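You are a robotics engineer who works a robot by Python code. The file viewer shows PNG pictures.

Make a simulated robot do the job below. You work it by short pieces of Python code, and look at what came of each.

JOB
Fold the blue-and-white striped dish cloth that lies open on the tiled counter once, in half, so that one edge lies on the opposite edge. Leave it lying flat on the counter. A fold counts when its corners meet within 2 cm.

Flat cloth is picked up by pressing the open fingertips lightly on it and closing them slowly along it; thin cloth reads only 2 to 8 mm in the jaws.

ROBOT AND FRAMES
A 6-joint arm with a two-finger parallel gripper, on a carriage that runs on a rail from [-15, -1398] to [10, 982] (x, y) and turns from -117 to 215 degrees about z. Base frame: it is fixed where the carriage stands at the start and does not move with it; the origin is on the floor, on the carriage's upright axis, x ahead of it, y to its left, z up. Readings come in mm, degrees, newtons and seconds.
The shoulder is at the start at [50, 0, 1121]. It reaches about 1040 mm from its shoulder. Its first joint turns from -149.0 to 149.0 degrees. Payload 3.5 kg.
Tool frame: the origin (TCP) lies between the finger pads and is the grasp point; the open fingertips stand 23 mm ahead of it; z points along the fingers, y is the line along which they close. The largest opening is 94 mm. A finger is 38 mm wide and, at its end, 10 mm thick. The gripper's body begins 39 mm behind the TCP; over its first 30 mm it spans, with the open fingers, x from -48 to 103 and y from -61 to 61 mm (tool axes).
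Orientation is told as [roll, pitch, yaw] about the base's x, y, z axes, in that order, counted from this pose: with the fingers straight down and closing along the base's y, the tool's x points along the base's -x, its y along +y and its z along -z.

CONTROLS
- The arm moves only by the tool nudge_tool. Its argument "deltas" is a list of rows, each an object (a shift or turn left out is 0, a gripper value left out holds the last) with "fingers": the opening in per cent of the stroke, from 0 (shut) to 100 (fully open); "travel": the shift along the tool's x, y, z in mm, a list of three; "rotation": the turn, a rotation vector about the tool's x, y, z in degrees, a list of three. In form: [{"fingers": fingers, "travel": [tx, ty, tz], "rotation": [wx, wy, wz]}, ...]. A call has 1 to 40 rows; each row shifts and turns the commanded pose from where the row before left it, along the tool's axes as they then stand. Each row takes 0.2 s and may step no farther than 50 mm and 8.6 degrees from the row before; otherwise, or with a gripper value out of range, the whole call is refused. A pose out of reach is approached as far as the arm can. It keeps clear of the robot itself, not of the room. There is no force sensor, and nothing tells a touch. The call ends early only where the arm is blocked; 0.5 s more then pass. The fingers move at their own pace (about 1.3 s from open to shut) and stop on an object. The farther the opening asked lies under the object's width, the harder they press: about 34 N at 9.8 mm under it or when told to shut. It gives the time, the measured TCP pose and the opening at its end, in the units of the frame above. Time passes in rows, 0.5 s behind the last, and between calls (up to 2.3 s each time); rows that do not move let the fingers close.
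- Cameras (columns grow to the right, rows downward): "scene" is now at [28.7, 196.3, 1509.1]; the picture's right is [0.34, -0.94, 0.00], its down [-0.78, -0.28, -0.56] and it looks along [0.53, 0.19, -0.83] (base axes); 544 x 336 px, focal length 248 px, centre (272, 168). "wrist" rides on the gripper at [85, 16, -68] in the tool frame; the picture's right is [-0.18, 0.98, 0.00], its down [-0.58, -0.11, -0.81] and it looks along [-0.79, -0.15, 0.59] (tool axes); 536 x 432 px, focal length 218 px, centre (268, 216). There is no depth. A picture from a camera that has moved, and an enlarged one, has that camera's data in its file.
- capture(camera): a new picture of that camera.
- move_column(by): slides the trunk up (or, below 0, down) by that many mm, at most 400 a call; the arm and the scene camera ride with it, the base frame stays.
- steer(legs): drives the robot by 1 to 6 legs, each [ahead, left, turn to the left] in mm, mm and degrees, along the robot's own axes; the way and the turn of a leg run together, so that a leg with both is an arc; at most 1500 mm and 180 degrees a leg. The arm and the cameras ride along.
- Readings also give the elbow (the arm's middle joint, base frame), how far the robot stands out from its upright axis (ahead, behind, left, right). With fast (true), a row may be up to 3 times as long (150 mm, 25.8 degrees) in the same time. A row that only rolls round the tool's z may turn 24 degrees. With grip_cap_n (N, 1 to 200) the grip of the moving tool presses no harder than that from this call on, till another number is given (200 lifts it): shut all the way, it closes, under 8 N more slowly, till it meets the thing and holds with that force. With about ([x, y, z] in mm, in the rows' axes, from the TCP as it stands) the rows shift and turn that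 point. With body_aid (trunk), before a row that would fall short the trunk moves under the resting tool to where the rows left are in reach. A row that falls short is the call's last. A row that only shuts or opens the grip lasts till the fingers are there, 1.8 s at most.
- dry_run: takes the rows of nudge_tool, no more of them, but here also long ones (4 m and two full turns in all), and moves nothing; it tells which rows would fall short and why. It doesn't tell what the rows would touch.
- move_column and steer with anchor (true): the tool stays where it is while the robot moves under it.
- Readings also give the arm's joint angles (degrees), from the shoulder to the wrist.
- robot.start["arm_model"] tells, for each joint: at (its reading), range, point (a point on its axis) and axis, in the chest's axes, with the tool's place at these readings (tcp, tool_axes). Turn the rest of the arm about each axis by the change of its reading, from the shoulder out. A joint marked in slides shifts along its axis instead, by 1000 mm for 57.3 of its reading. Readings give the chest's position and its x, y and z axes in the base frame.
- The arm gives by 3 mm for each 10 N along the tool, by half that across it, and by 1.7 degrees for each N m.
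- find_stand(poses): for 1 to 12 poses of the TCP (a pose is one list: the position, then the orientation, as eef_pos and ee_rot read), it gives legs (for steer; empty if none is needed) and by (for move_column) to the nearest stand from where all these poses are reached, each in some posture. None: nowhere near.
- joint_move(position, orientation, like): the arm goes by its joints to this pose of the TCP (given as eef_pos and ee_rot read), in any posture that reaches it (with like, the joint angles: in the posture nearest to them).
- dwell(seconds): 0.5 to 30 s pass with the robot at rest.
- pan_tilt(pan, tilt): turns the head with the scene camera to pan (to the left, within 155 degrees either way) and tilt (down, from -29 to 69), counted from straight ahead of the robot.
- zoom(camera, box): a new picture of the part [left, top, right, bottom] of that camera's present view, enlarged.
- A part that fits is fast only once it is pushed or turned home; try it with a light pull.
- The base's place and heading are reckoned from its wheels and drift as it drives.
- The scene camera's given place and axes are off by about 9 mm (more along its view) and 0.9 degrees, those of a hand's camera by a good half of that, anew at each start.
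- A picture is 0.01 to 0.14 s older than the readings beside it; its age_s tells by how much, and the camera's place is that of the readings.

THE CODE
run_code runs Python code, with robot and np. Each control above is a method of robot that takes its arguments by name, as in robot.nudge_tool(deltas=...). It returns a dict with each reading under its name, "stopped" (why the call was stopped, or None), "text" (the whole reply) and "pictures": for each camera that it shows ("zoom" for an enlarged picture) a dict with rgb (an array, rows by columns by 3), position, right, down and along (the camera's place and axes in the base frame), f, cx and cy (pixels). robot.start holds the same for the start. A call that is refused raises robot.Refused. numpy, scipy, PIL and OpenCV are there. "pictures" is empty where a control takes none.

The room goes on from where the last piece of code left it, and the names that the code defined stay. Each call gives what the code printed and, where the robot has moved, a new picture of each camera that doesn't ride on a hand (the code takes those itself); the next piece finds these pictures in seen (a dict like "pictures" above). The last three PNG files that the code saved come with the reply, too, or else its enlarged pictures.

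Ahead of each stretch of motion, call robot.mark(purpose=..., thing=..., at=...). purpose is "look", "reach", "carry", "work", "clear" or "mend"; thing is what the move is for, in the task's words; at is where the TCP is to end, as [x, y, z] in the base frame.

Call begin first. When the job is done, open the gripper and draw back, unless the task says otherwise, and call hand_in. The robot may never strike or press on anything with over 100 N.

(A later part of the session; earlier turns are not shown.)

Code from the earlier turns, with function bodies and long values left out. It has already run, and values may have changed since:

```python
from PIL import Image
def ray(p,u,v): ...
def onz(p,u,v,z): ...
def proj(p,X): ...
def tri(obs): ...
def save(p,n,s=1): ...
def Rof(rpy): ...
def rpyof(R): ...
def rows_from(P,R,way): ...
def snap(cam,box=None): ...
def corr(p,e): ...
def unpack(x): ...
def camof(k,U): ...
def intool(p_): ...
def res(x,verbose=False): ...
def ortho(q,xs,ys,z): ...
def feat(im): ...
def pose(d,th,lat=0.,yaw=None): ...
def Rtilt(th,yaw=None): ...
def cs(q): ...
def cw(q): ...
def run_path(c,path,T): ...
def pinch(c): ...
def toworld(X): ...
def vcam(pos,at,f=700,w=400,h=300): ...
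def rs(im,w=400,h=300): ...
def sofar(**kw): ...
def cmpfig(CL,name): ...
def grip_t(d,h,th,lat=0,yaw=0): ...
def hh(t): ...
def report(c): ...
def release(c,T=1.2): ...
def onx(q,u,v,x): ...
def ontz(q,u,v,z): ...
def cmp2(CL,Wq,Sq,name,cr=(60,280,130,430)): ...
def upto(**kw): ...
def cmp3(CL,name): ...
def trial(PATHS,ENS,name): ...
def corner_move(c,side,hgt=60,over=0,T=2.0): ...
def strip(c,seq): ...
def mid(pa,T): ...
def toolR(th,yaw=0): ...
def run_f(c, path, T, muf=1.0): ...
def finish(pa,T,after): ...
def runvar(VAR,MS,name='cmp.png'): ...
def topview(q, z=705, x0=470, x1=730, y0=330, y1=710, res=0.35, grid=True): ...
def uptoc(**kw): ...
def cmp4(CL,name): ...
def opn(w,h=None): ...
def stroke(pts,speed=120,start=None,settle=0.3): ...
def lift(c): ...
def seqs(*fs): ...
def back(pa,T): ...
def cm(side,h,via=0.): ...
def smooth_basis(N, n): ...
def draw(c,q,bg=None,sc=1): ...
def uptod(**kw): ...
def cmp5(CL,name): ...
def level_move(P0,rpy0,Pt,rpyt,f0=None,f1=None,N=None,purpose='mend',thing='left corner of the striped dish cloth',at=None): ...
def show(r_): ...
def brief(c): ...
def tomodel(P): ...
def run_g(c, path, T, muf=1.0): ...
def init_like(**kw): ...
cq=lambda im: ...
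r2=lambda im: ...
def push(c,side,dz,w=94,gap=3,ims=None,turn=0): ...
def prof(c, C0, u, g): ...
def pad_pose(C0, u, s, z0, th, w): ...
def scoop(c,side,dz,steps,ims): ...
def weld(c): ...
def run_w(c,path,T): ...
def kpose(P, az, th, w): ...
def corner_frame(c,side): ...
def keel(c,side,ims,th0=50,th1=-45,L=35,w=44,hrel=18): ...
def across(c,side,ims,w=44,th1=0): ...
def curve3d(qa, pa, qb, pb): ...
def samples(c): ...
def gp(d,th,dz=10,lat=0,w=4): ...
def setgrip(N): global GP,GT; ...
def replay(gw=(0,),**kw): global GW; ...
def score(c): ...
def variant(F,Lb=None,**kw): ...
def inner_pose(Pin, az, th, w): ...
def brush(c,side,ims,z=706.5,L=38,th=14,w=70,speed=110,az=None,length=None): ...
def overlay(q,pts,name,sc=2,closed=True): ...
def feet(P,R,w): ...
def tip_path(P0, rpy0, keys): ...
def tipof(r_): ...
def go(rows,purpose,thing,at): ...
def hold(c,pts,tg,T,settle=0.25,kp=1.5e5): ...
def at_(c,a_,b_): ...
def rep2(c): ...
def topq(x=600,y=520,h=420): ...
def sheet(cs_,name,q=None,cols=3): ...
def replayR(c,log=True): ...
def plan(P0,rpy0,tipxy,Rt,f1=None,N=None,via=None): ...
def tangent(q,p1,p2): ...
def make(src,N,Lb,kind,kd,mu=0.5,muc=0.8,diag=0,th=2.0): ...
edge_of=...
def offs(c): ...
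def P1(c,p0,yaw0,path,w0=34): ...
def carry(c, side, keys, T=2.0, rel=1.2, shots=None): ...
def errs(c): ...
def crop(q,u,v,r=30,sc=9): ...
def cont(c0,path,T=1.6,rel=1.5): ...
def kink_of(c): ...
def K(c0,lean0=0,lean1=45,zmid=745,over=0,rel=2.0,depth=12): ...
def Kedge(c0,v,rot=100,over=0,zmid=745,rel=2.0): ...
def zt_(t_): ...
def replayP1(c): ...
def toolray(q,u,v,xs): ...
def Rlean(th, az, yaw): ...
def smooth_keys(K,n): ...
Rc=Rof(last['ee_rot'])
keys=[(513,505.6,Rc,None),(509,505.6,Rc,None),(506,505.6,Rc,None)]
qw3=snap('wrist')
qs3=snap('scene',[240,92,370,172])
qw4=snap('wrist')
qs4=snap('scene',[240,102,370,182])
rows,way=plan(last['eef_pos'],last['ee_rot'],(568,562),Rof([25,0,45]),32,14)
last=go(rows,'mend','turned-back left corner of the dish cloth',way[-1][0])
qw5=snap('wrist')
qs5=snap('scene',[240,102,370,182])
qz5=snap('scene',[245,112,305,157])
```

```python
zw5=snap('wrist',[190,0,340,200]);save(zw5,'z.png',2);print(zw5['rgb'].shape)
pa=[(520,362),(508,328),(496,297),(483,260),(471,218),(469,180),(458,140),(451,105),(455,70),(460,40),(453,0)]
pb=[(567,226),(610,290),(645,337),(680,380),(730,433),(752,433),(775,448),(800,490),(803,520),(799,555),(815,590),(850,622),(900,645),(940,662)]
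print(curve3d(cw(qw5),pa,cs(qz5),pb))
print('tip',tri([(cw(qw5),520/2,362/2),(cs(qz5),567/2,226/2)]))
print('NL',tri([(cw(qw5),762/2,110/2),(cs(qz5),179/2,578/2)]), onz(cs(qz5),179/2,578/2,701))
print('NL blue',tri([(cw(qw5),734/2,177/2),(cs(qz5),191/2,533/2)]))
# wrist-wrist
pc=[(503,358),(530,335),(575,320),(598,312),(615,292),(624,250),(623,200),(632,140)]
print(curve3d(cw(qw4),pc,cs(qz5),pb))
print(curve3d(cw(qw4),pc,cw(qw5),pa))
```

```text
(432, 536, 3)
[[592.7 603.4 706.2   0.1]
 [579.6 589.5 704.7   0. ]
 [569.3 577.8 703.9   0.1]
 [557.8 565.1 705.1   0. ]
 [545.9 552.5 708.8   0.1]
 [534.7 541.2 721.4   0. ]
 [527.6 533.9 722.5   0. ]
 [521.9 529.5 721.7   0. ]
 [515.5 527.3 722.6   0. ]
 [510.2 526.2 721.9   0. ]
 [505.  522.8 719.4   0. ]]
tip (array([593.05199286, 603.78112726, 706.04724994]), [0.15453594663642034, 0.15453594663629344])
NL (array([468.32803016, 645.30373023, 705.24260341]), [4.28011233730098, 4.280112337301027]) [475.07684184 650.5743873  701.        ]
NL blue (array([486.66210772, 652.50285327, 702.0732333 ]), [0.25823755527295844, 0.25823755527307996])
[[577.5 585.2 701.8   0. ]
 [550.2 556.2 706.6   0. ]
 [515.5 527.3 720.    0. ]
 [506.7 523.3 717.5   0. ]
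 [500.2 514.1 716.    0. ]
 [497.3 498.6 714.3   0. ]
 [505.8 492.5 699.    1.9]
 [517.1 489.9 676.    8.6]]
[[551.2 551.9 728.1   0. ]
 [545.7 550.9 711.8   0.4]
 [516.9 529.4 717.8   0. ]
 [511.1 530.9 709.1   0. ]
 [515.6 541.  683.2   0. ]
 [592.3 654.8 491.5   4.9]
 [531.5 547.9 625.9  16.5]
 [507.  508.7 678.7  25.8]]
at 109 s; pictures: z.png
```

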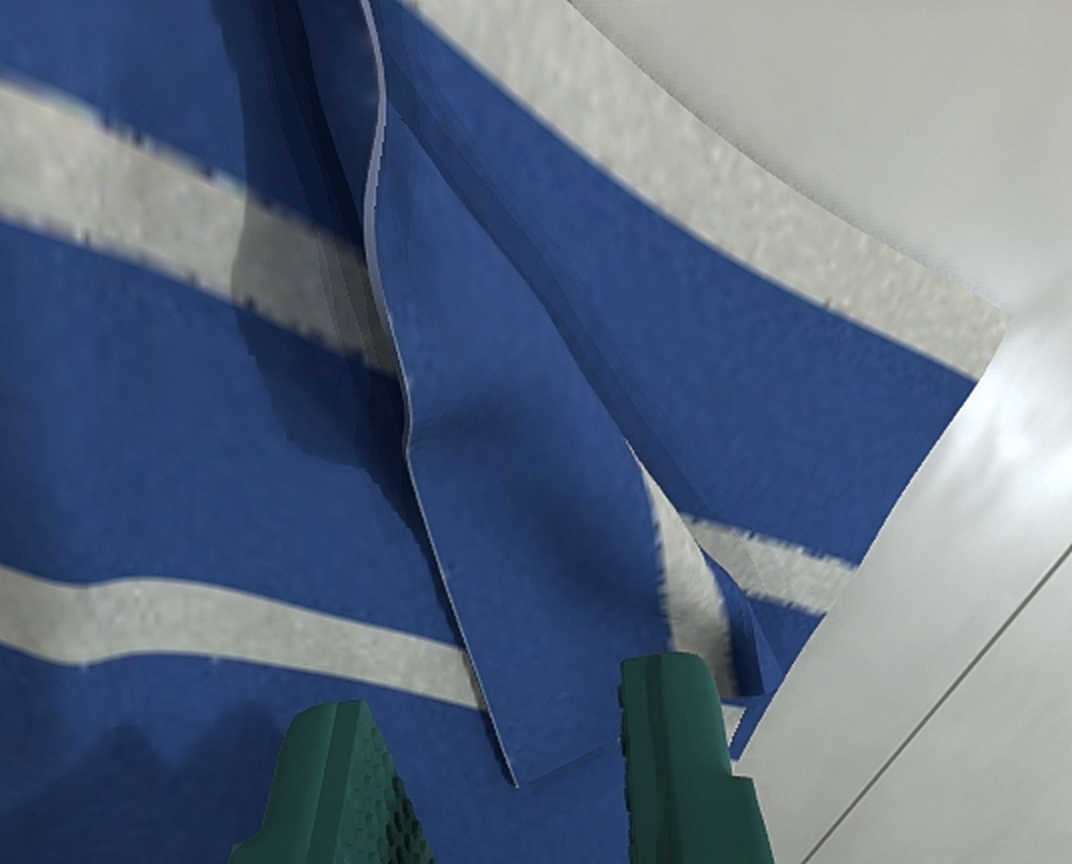

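```python
za=snap('wrist',[245,130,335,202]);zb=snap('scene',[258,120,282,138])
def enh(q,name,g=0.6):
    im=np.array(Image.fromarray(q['rgb']).resize((q['rgb'].shape[1]*2,q['rgb'].shape[0]*2),Image.LANCZOS)).astype(float)
    im=255*(im/255)**g;m=im.mean((0,1));im=np.clip((im-m)*1.6+m,0,255)
    Image.fromarray(im.astype(np.uint8)).save(name)
enh(za,'za.png');enh(zb,'zb.png')
```

```text
at 109 s; pictures: za.png, zb.png
```

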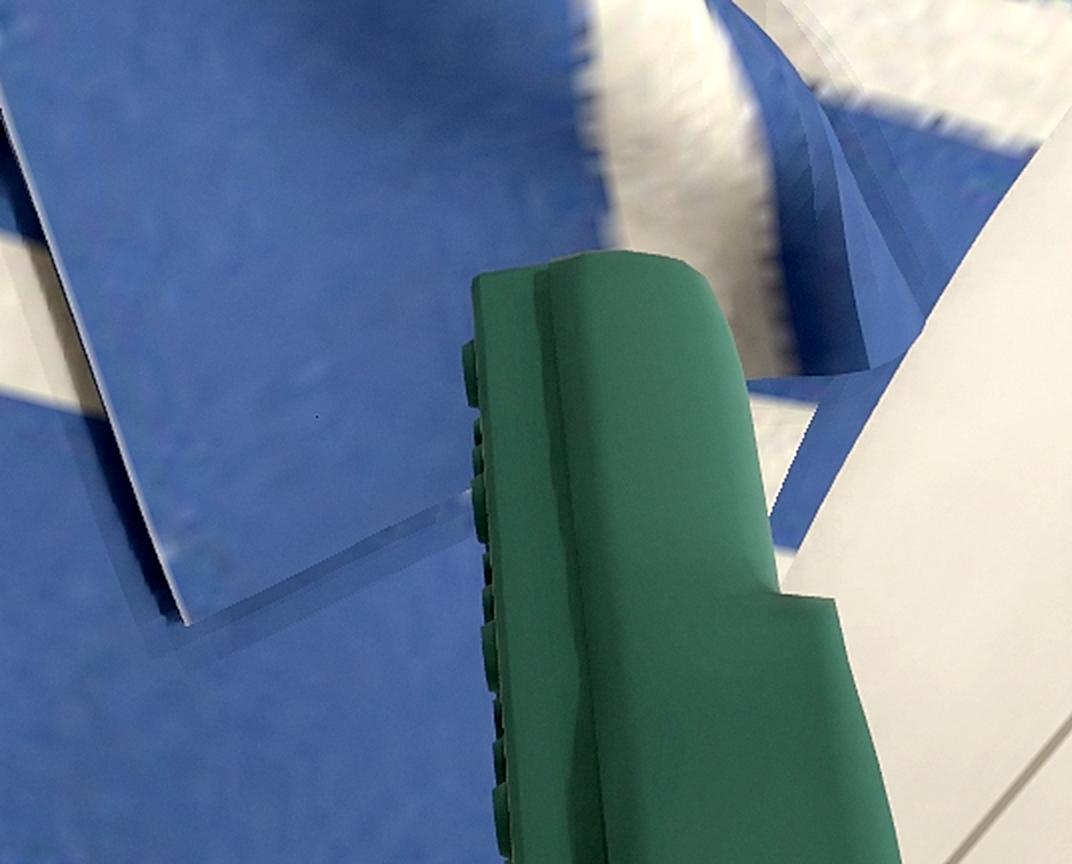

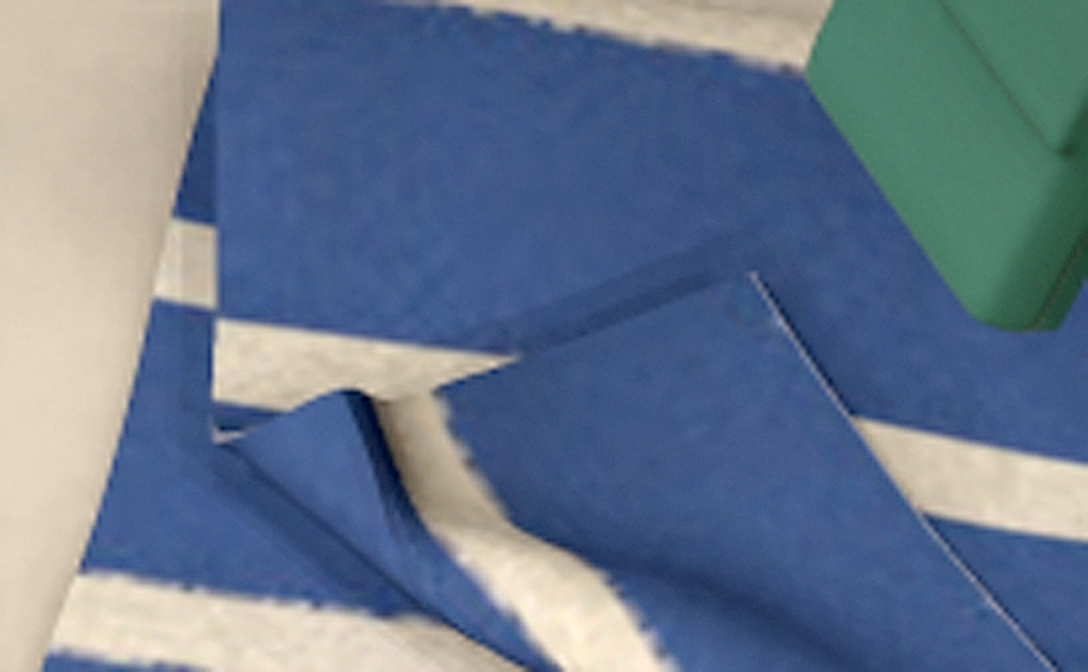

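```python
A=cw(za);B=cs(zb)
for nm,a,b in [('tip',(188,625),(753,272)),('stripe-edge far',(800,376),(375,400)),('ridge',(868,370),(348,390)),('crease',(922,330),(216,440)),('up stripe x side edge',(817,405),(214,402)),('farEdge x stripe a',(106,418),(852,417)),('farEdge x stripe b',(46,243),(925,514))]:
    X,e=tri([(A,a[0]/2,a[1]/2),(B,b[0]/2,b[1]/2)]);print(nm,X.round(1),np.round(e,2))
print(curve3d(A,[(188,625),(300,570),(400,525),(470,490),(750,378),(800,376),(868,370),(900,352)],B,[(753,272),(640,313),(520,357),(437,388),(405,398),(375,400),(348,390),(290,412),(216,440)]))
```

```text
tip [593.  603.9 707.3] [0.23 0.23]
stripe-edge far [554.5 631.8 717.7] [0.62 0.62]
ridge [551.3 633.4 721.5] [0.38 0.38]
crease [549.4 647.3 711.5] [0.63 0.63]
up stripe x side edge [560.4 651.9 703.8] [0.31 0.31]
farEdge x stripe a [579.5 588.8 705.1] [0.77 0.77]
farEdge x stripe b [569.2 577.7 705.1] [0.76 0.76]
[[593.  603.9 707.3   0.2]
 [584.9 608.1 710.1   0. ]
 [578.3 612.7 711.7   0. ]
 [574.5 618.  710.4   0. ]
 [554.8 621.7 723.6   0. ]
 [555.5 634.4 716.1   0. ]
 [545.3 605.6 745.3   0. ]
 [543.8 608.  744.4   0. ]]
at 109 s; pictures: none, as the robot has not moved
```

```python
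zc=snap('scene',[170,5,300,110]);save(zc,'zc.png',2)
C=cs(zc)
Aa=np.array([593,604.]);Bb=np.array([555,632.]);t_=(Bb-Aa)/np.linalg.norm(Bb-Aa);n_=np.array([-t_[1],t_[0]]);print(t_,n_,np.degrees(np.arctan2(t_[1],t_[0])))
yawg=143.6;th=23
ctr=Aa+27*t_+6*n_;print(ctr)
P0=np.array(last['eef_pos']);T0=tipof(last)
K=smooth_keys([[T0[0],T0[1],25.1,45.2],[ctr[0],ctr[1],th,yawg]],16)
keys=[(k[0],k[1],Rof([k[2],0,k[3]]),26) for k in K]
rows,way=tip_path(P0,last['ee_rot'],keys)
print([ (round(float(np.linalg.norm(r['travel'])),1),round(float(np.linalg.norm(r['rotation'])),1)) for r in rows])
print(robot.dry_run(deltas=rows)['text'])
for P,R,f in way: print((P-172*R[:,2]).round(0),end=' ')
circ=lambda c,r,z:[[c[0]+r*np.cos(a),c[1]+r*np.sin(a),z] for a in np.linspace(0,2*np.pi,60)]
overlay(C,[circ((765,860),130,860),circ((765,860),120,715)],'zc.png')
```

```text
[-0.80505584  0.59319904] [-0.59319904 -0.80505584] 143.61564818416412
[567.70429816 615.186039  ]
[(2.8, 4.1), (3.4, 4.9), (3.9, 5.6), (4.3, 6.2), (4.7, 6.7), (5.0, 7.0), (5.1, 7.2), (5.2, 7.4), (5.2, 7.4), (5.1, 7.2), (4.8, 7.0), (4.6, 6.7), (4.2, 6.2), (3.7, 5.6), (3.2, 4.9), (2.7, 4.1)]
every row is in reach
[630. 510. 934.] [634. 519. 934.] [638. 529. 934.] [642. 540. 934.] [645. 553. 934.] [647. 566. 934.] [647. 580. 934.] [647. 595. 934.] [645. 609. 934.] [642. 622. 934.] [638. 634. 934.] [633. 646. 934.] [628. 656. 934.] [622. 664. 934.] [617. 671. 934.] [613. 677. 934.]
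at 109 s; pictures: scene, zc.png
```

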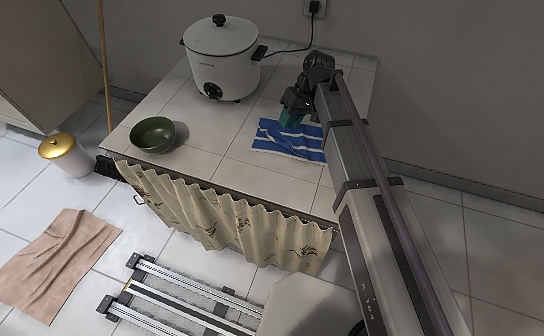

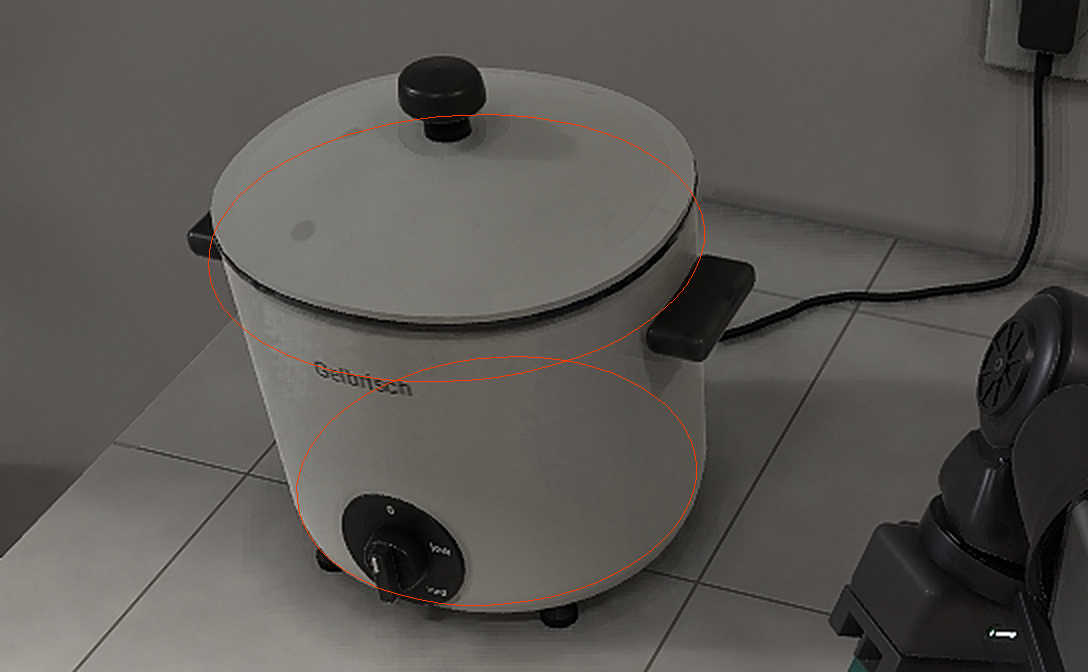

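```python
last=go(rows,'mend','turned-back left corner of the dish cloth',way[-1][0])
qw6=snap('wrist');qs6=snap('scene',[240,102,370,182])
save(qw6,'w.png',2);save(qs6,'s.png',2)
z6=snap('wrist',[200,70,320,170]);enh(z6,'z.png')
```

```text
{'t': 112.6, 'eef_pos': [573.4, 622.8, 775.2], 'ee_rot': [22.7, -0.1, 143.4], 'grip_width': 24.6, 'trunk travel left (down, up)': [-459.0, 511.0], 'stopped': None} [1.0, -0.004, 0.0] []
tips [568.1 615.7 754. ]
at 113 s; pictures: scene, w.png, s.png, z.png
```

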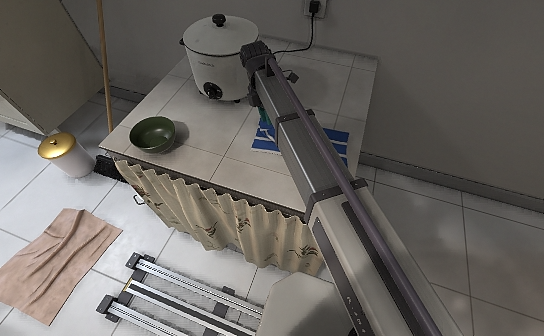

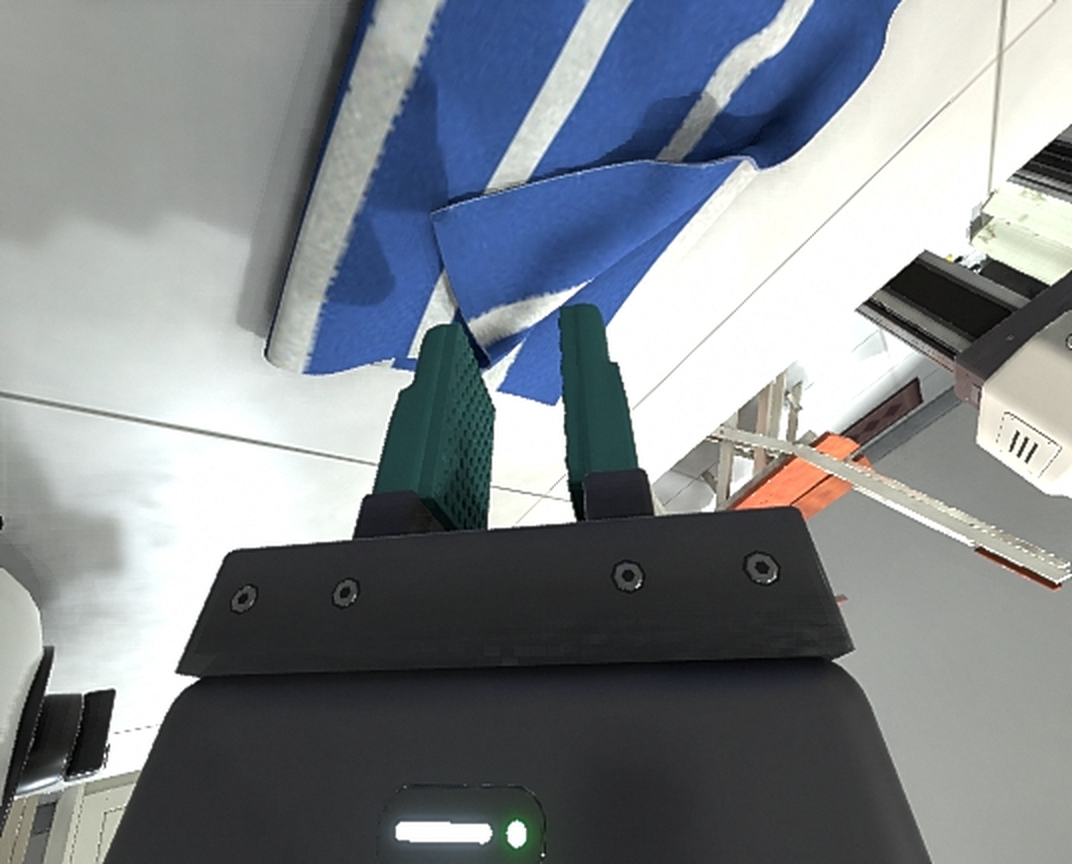

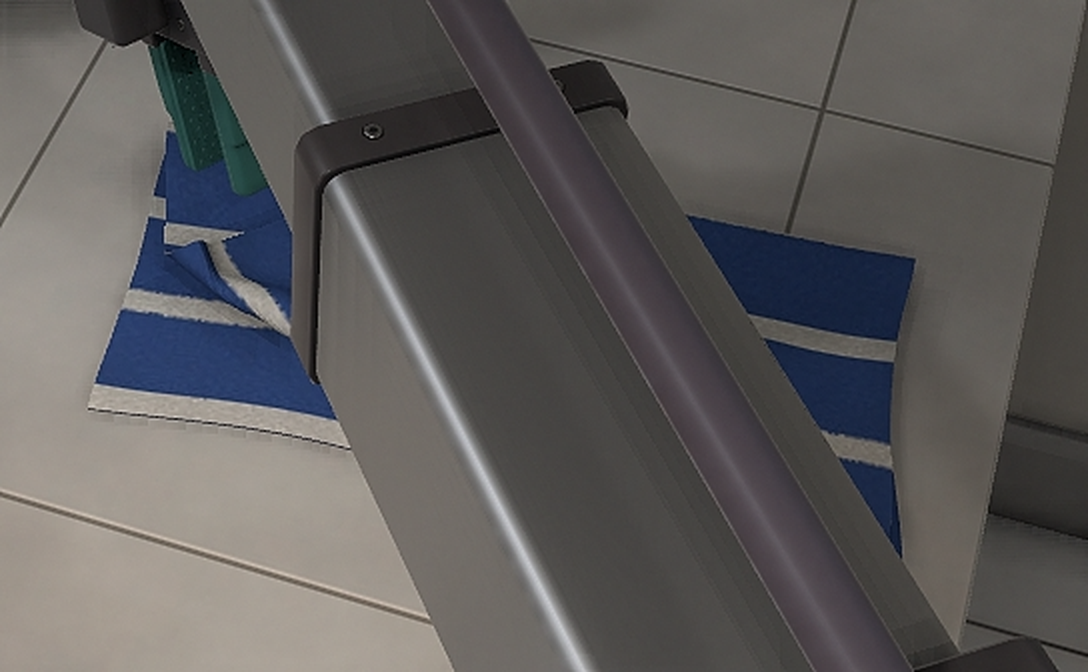

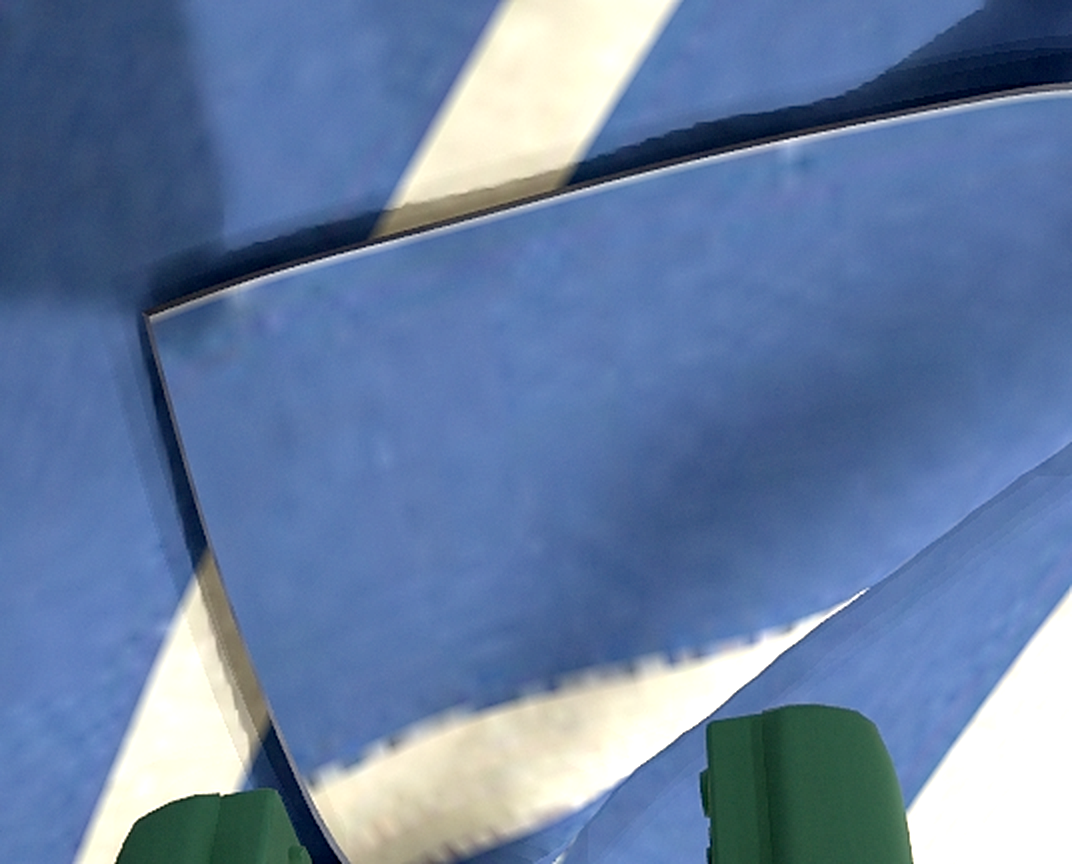

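```python
D=cw(z6)
print('tip ww',tri([(A,94,312.5),(D,147/2,316/2)]),'ws',tri([(B,753/2,136),(D,147/2,316/2)]))
pd=[(147,316),(165,390),(185,470),(210,548),(240,635),(270,710),(305,785),(345,860)]
print(curve3d(D,pd,B,[(753,272),(640,313),(520,357),(437,388),(405,398),(375,400),(348,390)]))
print(curve3d(D,pd[:5],A,[(188,625),(300,570),(400,525),(470,490),(600,430)]))
print('stripe start on side edge',tri([(B,437/2,388/2),(D,305/2,785/2)]))
# upper layer's stripe beside the side edge (curve-curve)
print('upper stripe far border',curve3d(D,[(205,555),(160,640),(120,740),(85,850)],B,[(216,320),(350,337),(520,357),(700,390)]))
print('upper stripe far border (right of flap)',curve3d(D,[(372,238),(440,110),(503,0)],B,[(700,390),(852,417),(1088,465)]))
# loop: white stripe border
print('loop stripe',curve3d(cw(qw6),[(303,373),(322,310),(350,235),(385,140),(420,55)],cs(qs5),[(166,132),(240,143),(325,156),(420,170),(510,184),(600,200),(690,215)]))
```

```text
tip ww (array([593.8066446 , 604.07167618, 706.55468974]), [0.6027070111288746, 0.602707011128593]) ws (array([593.92530695, 603.91649394, 705.91079818]), [0.2163766317636523, 0.21637663176341343])
[[593.9 603.9 705.9   0.2]
 [590.3 607.3 706.3   0. ]
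 [586.  611.4 706.4   0. ]
 [581.2 615.5 706.8   0. ]
 [575.6 620.2 707.7   0. ]
 [570.2 624.2 708.7   0. ]
 [564.3 628.1 710.2   0. ]
 [558.5 631.6 713.    0. ]]
[[593.8 604.1 706.6   0.6]
 [590.6 607.2 706.9   0. ]
 [586.2 611.3 706.9   0. ]
 [581.5 615.4 707.4   0. ]
 [575.8 620.1 708.    0. ]]
stripe start on side edge (array([564.11688251, 628.40501949, 709.91866118]), [0.14741030838284902, 0.14741030838268515])
upper stripe far border [[578.8 617.6 701.8   0. ]
 [578.  625.7 701.8   0. ]
 [576.2 635.1 701.9   0. ]
 [573.6 645.6 702.7   0. ]]
upper stripe far border (right of flap) [[581.4 590.8 701.9   0. ]
 [582.2 581.1 701.8   0. ]
 [582.6 573.1 701.8   0. ]]
loop stripe [[606.8 666.8 716.7   0. ]
 [610.5 642.9 716.1   0.1]
 [613.4 618.3 716.3   0. ]
 [616.4 592.9 716.6   0.1]
 [618.1 573.7 717.4   0.1]]
at 113 s; pictures: none, as the robot has not moved
```

```python
robot.mark(purpose='mend',thing='turned-back left corner of the dish cloth',at=[571,624,731.5])
last=robot.move_column(by=-35);show(last);print(tipof(last),edge_of(last,1),edge_of(last,-1))
qw7=snap('wrist');z7=snap('wrist',[190,110,310,210]);save(qw7,'w.png',2);enh(z7,'z.png')
zs7=snap('scene',[250,110,286,137]);enh(zs7,'zs.png')
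```

```text
{'t': 113.5, 'eef_pos': [573.5, 623.1, 740.3], 'ee_rot': [22.9, -0.1, 143.5], 'grip_width': 24.6, 'trunk travel left (down, up)': [-424.0, 546.0], 'stopped': None} [1.0, -0.004, 0.0] []
[568.14669917 615.92759678 719.11276794] [561.41372675 606.81446305 723.89898524] [574.87967158 625.04073052 714.32655065]
at 114 s; pictures: scene, w.png, z.png, zs.png
```

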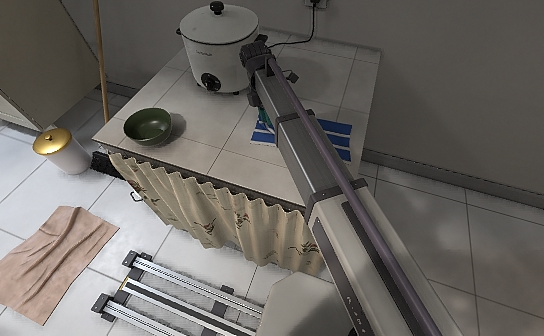

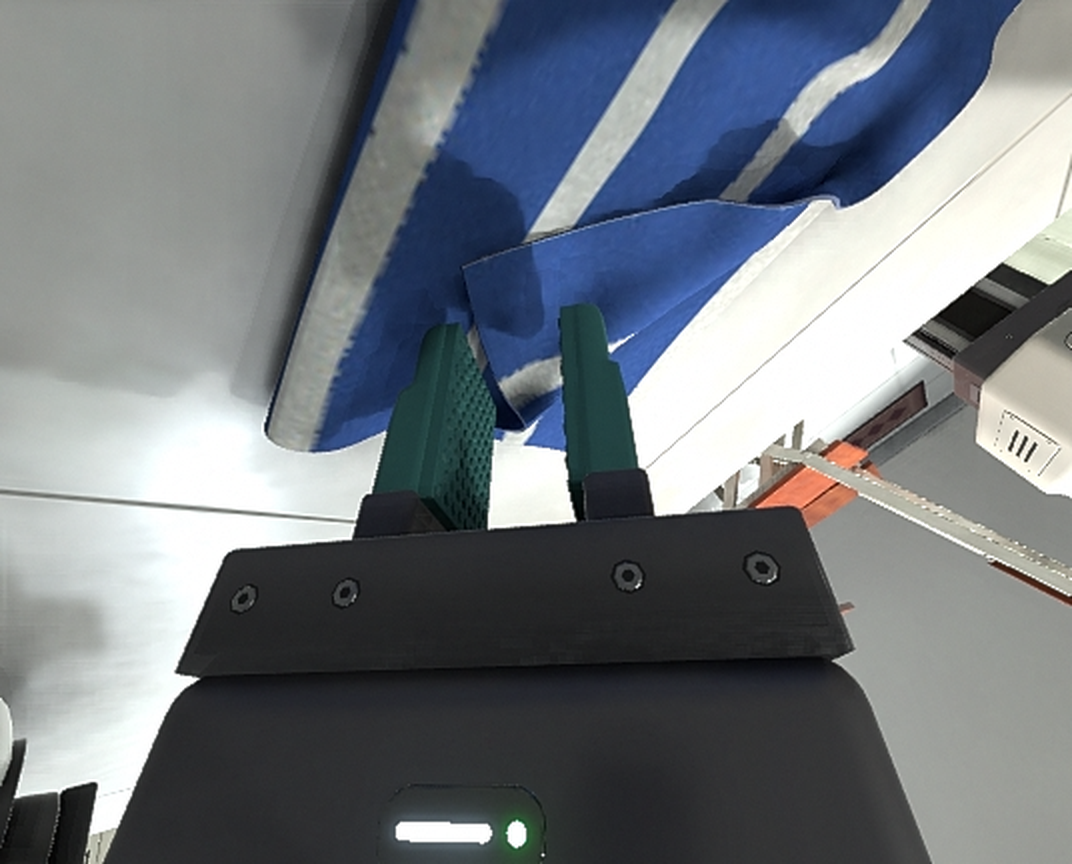

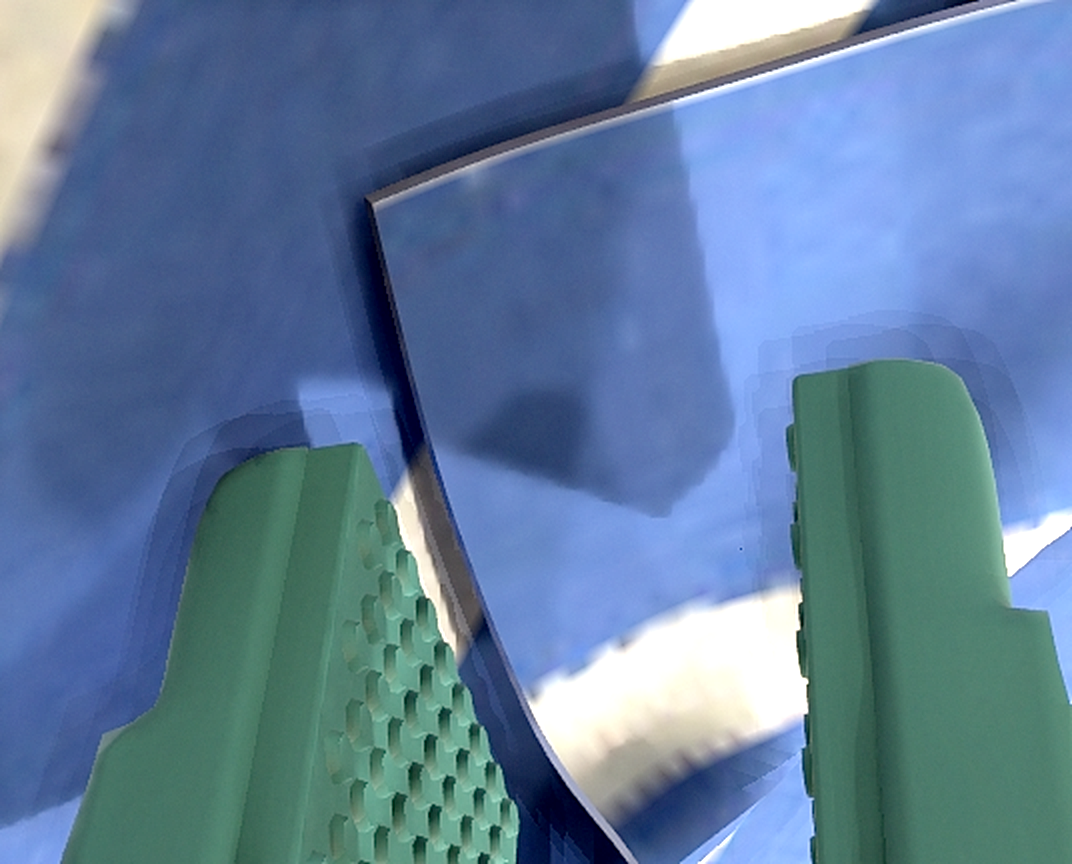

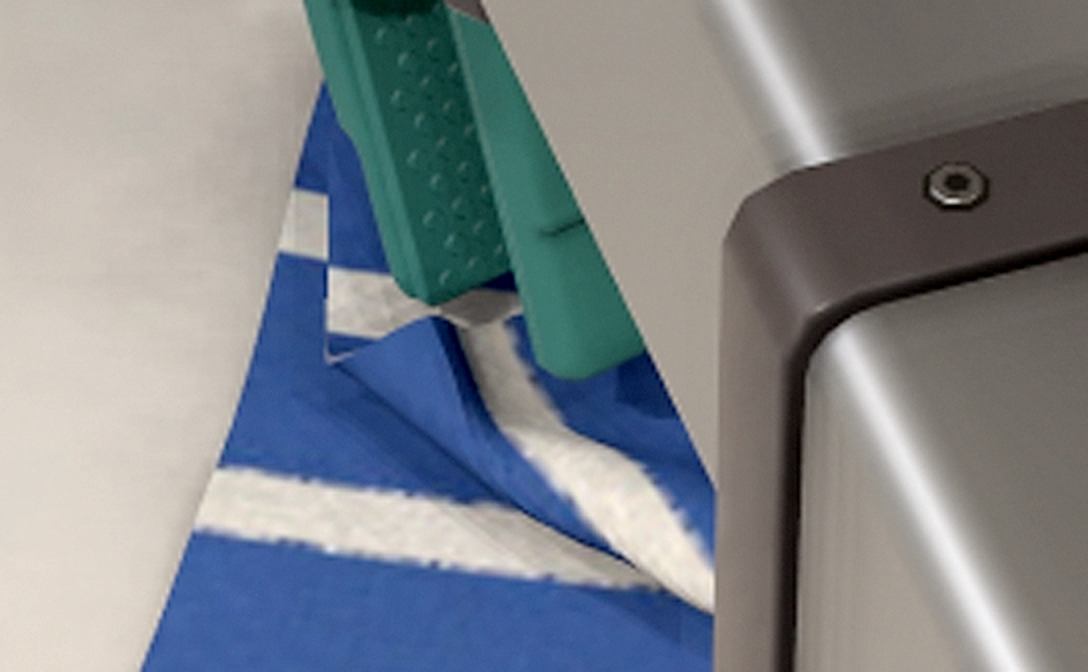

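```python
E=cw(z7);P=np.array(last['eef_pos']);R=Rof(last['ee_rot'])
pe=[(367,200),(385,290),(405,375),(428,445),(455,535),(487,620),(525,705),(560,775),(635,860)]
cv=curve3d(E,pe,B,[(753,272),(640,313),(520,357),(437,388),(405,398),(375,400),(348,390)])
print(cv)
cv2_=curve3d(E,pe[:8],D,pd);print(cv2_)
def on_toolx(q,u,v,x):
    o,d=ray(q,u,v);o=R.T@(o-P);d=R.T@d;return o+d*(x-o[0])/d[0]
print('lower inner near',on_toolx(E,360/2,445/2,19),'far',on_toolx(E,520/2,805/2,-19),'upper inner near',on_toolx(E,794/2,378/2,19))
nout=np.array([0.5948,0.8039,0]);tt=np.array([-0.8039,0.5948,0])
L=P+R@on_toolx(E,360/2,445/2,19);L2=P+R@on_toolx(E,520/2,805/2,-19);print(L,L2)
for X in cv: print('along',round((X[:3]-L)@tt,1),'outward',round((X[:3]-L)@nout,1),'dz',round(X[2]-L[2],1))
zs=cs(zs7);print('finger corner scene',tri([(zs,435/2,305/2),(E,520/2,805/2)]))
```

```text
[[593.6 604.6 705.8   0. ]
 [589.4 608.8 705.8   0. ]
 [585.  612.9 706.    0. ]
 [581.  616.1 706.6   0. ]
 [575.4 620.9 707.2   0. ]
 [569.6 625.3 708.3   0. ]
 [563.2 629.7 709.9   0. ]
 [558.4 632.7 712.6   0. ]
 [552.9 633.6 719.1   0. ]]
[[588.9 606.9 696.9   0. ]
 [583.6 611.8 695.8   0. ]
 [576.8 617.4 692.8   0. ]
 [574.5 619.8 696.9   0. ]
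 [560.9 629.4 687.2   0. ]
 [516.2 657.5 640.4   0. ]
 [567.9 626.3 715.6   0.4]
 [582.5 617.5 738.4   0.4]]
lower inner near [ 19.         -12.66631485  21.21235146] far [-19.         -13.01784011  24.63261134] upper inner near [19.        13.098108  21.3661144]
[590.76952715 614.56798614 715.79760098] [559.6193635  636.36507828 712.57644808]
along -8.2 outward -6.3 dz -10.0
along -2.3 outward -5.5 dz -10.0
along 3.6 outward -4.8 dz -9.8
along 8.8 outward -4.6 dz -9.2
along 16.1 outward -4.1 dz -8.6
along 23.4 outward -4.0 dz -7.5
along 31.2 outward -4.2 dz -5.9
along 36.8 outward -4.7 dz -3.2
along 41.8 outward -7.2 dz 3.3
finger corner scene (array([560.09340447, 636.44003341, 713.21077372]), [0.39972861369019874, 0.39972861368992935])
at 114 s; pictures: none, as the robot has not moved
```

```python
dw=-2.0*nout+4.0*tt
rows=[{'travel':list(map(float,R.T@dw*0.5))}]*2
last=go(rows,'mend','turned-back left corner of the dish cloth',P+dw+[0,0,-9.5])
print(edge_of(last,-1))
dz=705.0-edge_of(last,-1)[2];print(dz)
z8a=snap('wrist',[190,110,310,210]);enh(z8a,'z.png')
```

```text
{'t': 114.3, 'eef_pos': [570.1, 625.3, 739.6], 'ee_rot': [22.9, 0.0, 143.4], 'grip_width': 24.6, 'trunk travel left (down, up)': [-424.0, 546.0], 'stopped': None} [1.0, -0.004, 0.0] []
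tips [564.8 618.1 718.4]
[571.51945023 627.21129135 713.62651109]
-8.626511085263928
at 114 s; pictures: scene, z.png
```

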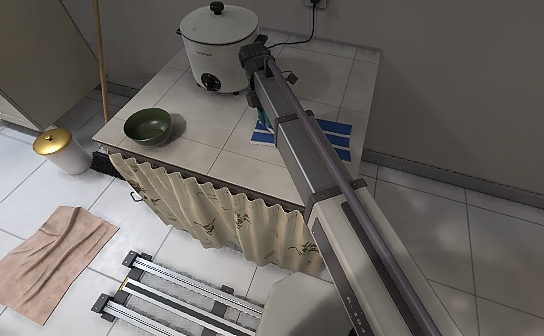

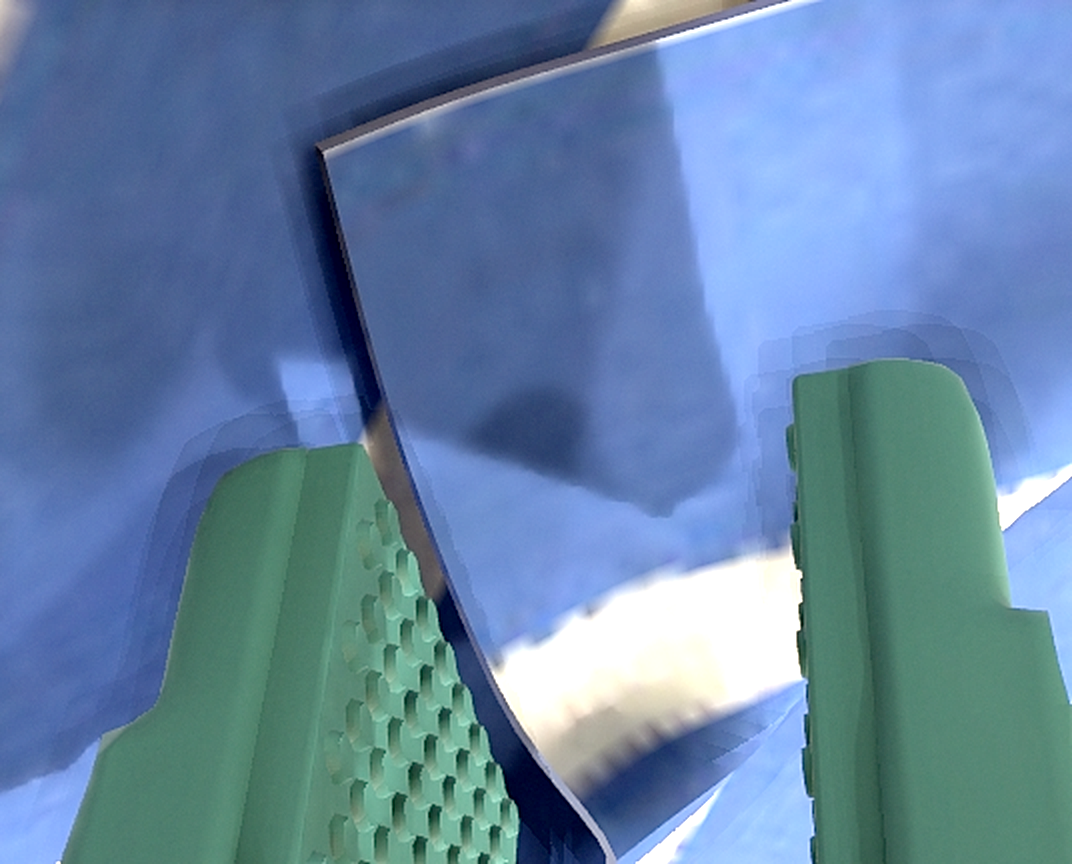

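```python
last=robot.move_column(by=-9);show(last);print(tipof(last),edge_of(last,1),edge_of(last,-1))
qw8=snap('wrist');z8=snap('wrist',[190,110,310,210]);save(qw8,'w.png',2);enh(z8,'z.png')
zs8=snap('scene',[250,110,286,137]);enh(zs8,'zs.png')
```

```text
{'t': 115.0, 'eef_pos': [569.0, 625.0, 732.2], 'ee_rot': [22.7, -0.2, 143.4], 'grip_width': 24.5, 'trunk travel left (down, up)': [-415.0, 555.0], 'stopped': None} [1.0, -0.004, 0.0005] []
[563.64854258 617.91848133 710.98175321] [556.92379837 608.83592889 715.70907343] [570.37328678 627.00103377 706.25443299]
at 115 s; pictures: scene, w.png, z.png, zs.png
```

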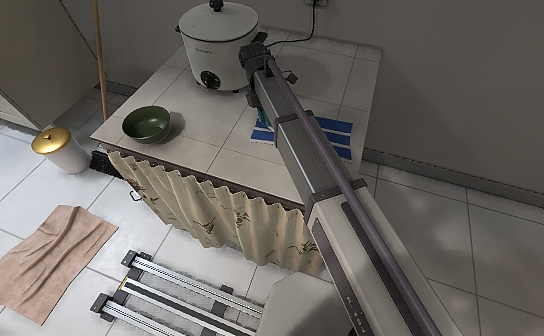

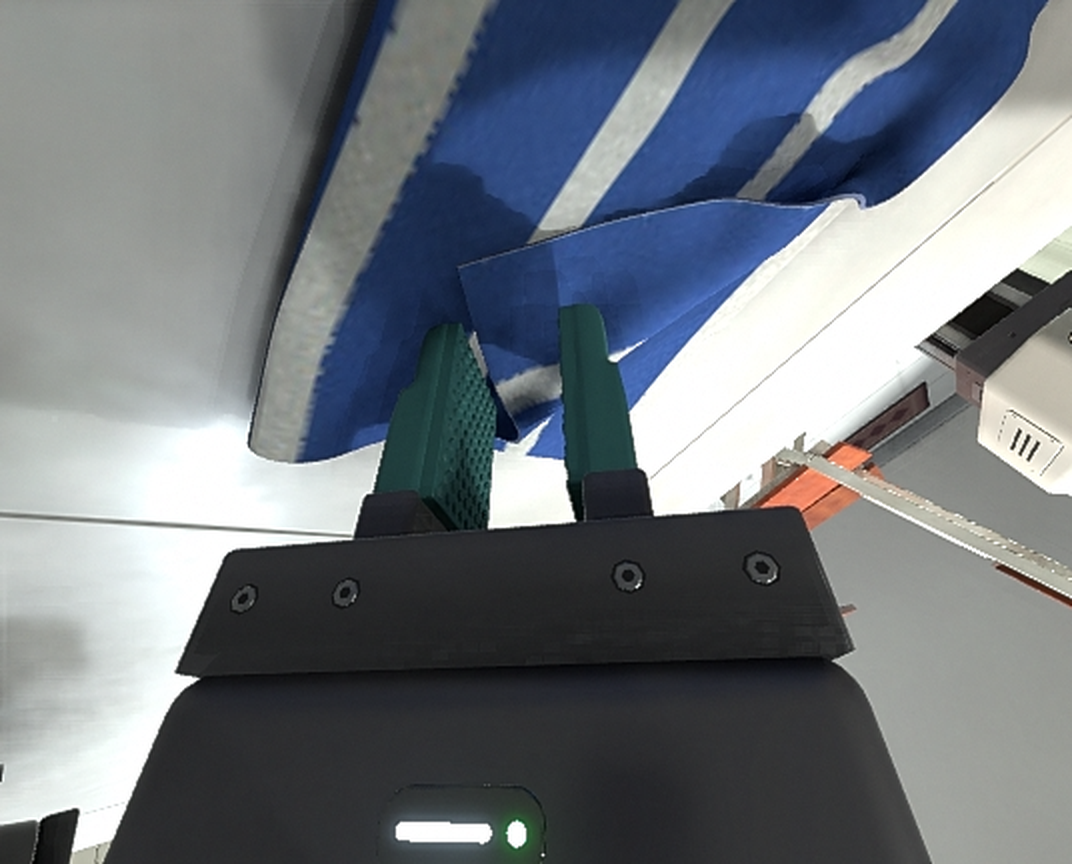

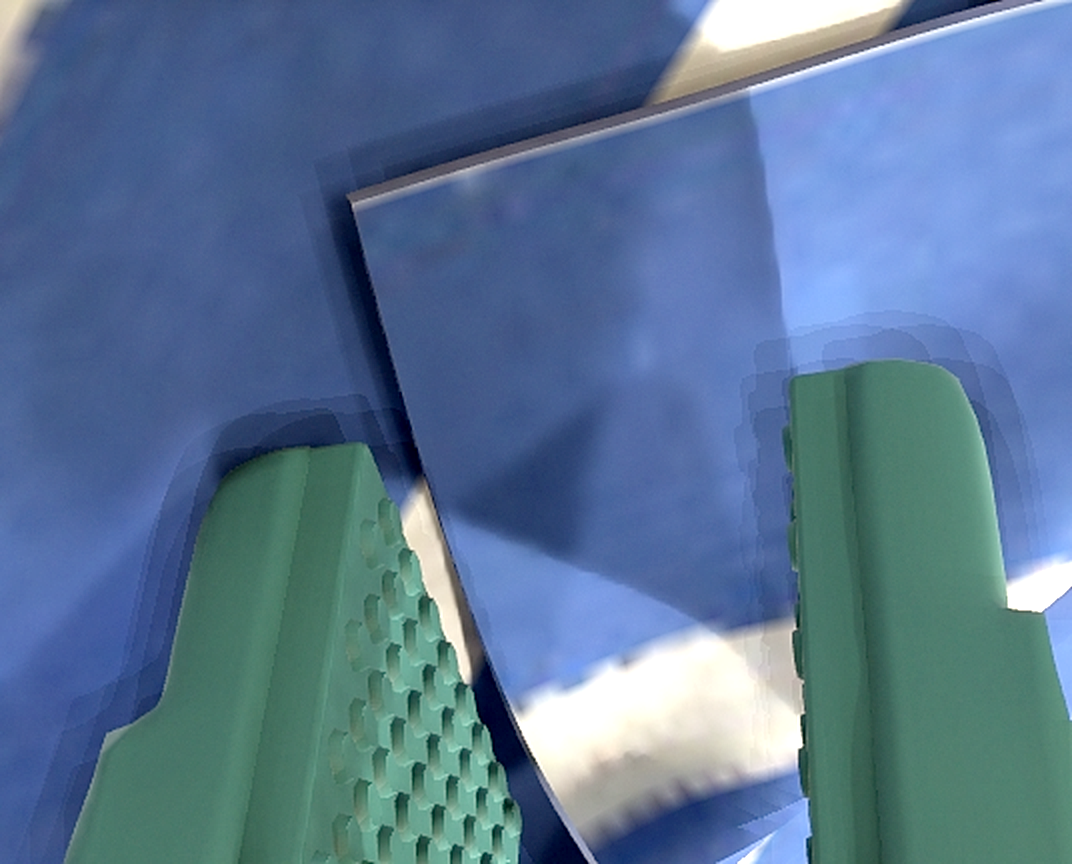

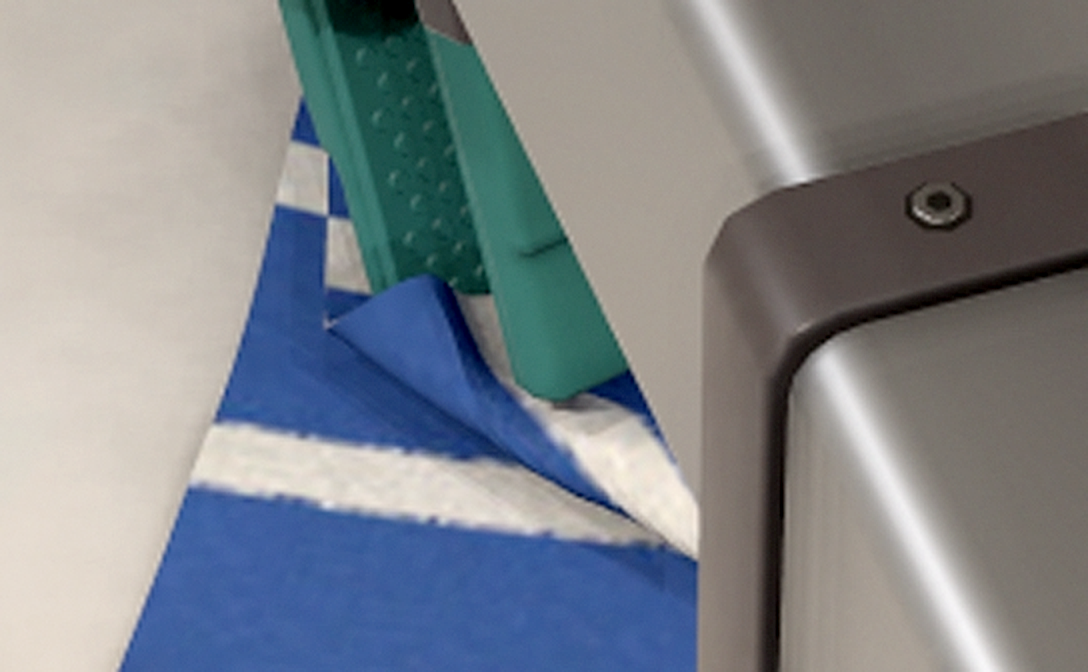

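```python
F=cw(z8);P=np.array(last['eef_pos']);R=Rof(last['ee_rot'])
pf=[(348,196),(372,290),(398,385),(424,475),(450,560),(480,645),(518,722),(555,800),(592,860)]
old=cv[:,:3]
for X in old: print(np.round(proj(F,X)*2),end=' ')
print()
tt_=np.linspace(0,len(old)-1,300);O=np.c_[[np.interp(tt_,np.arange(len(old)),old[:,i]) for i in range(3)]].T
L=P+R@on_toolx(F,365/2,445/2,19);L2=P+R@on_toolx(F,520/2,805/2,-19);print(L,L2)
for u,v in pf:
    o,d=ray(F,u/2,v/2);best=None
    for X in O:
        s=((X[:2]-o[:2])@d[:2])/(d[:2]@d[:2]);Y=o+s*d;e=np.linalg.norm(Y[:2]-X[:2])
        if best is None or e+0.05*abs(Y[2]-X[2])<best[0]: best=(e+0.05*abs(Y[2]-X[2]),Y,X)
    print(best[1].round(1),best[2].round(1),round(best[0],2))
zs=cs(zs8)
print('stripe start',tri([(F,518/2,722/2),(zs,495/2,294/2)]))
```

```text
[364. 250.] [383. 344.] [404. 432.] [429. 503.] [458. 597.] [492. 684.] [532. 772.] [570. 844.] [649. 934.] 
[585.49203697 615.50345302 704.14158599] [554.5665406  637.61077386 701.78329974]
[593.3 604.  700.4] [593.6 604.6 705.8] 0.97
[591.8 606.4 705.7] [591.8 606.4 705.8] 0.02
[588.3 609.9 707.8] [588.3 609.9 705.9] 0.11
[584.  613.7 708.8] [584.  613.7 706.1] 0.13
[578.6 618.1 708.5] [578.6 618.1 706.9] 0.09
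[574.2 621.8 710.5] [574.2 621.8 707.4] 0.16
[573.5 622.4 717.2] [573.5 622.4 707.6] 0.49
[557.2 632.9 707.1] [557.2 632.9 714.1] 0.36
[556.1 633.  713.1] [556.1 633.1 715.3] 0.13
stripe start (array([563.66579857, 629.19971003, 706.12444087]), [0.6611480890205157, 0.6611480890205507])
at 115 s; pictures: none, as the robot has not moved
```

```python
robot.mark(purpose='mend',thing='turned-back left corner of the dish cloth',at=[569,625,732])
last=robot.nudge_tool(deltas=[{'fingers':0}]);show(last);print(tipof(last))
qw9=snap('wrist');z9=snap('wrist',[190,110,310,210]);save(qw9,'w.png',2);enh(z9,'z.png')
zs9=snap('scene',[250,110,286,137]);enh(zs9,'zs.png')
```

```text
{'t': 116.0, 'eef_pos': [569.1, 624.6, 731.9], 'ee_rot': [22.7, -0.2, 143.4], 'grip_width': 1.3, 'trunk travel left (down, up)': [-415.0, 555.0], 'stopped': None} [1.0, -0.004, 0.0] []
[563.74854258 617.51848133 710.68175321]
at 116 s; pictures: scene, w.png, z.png, zs.png
```

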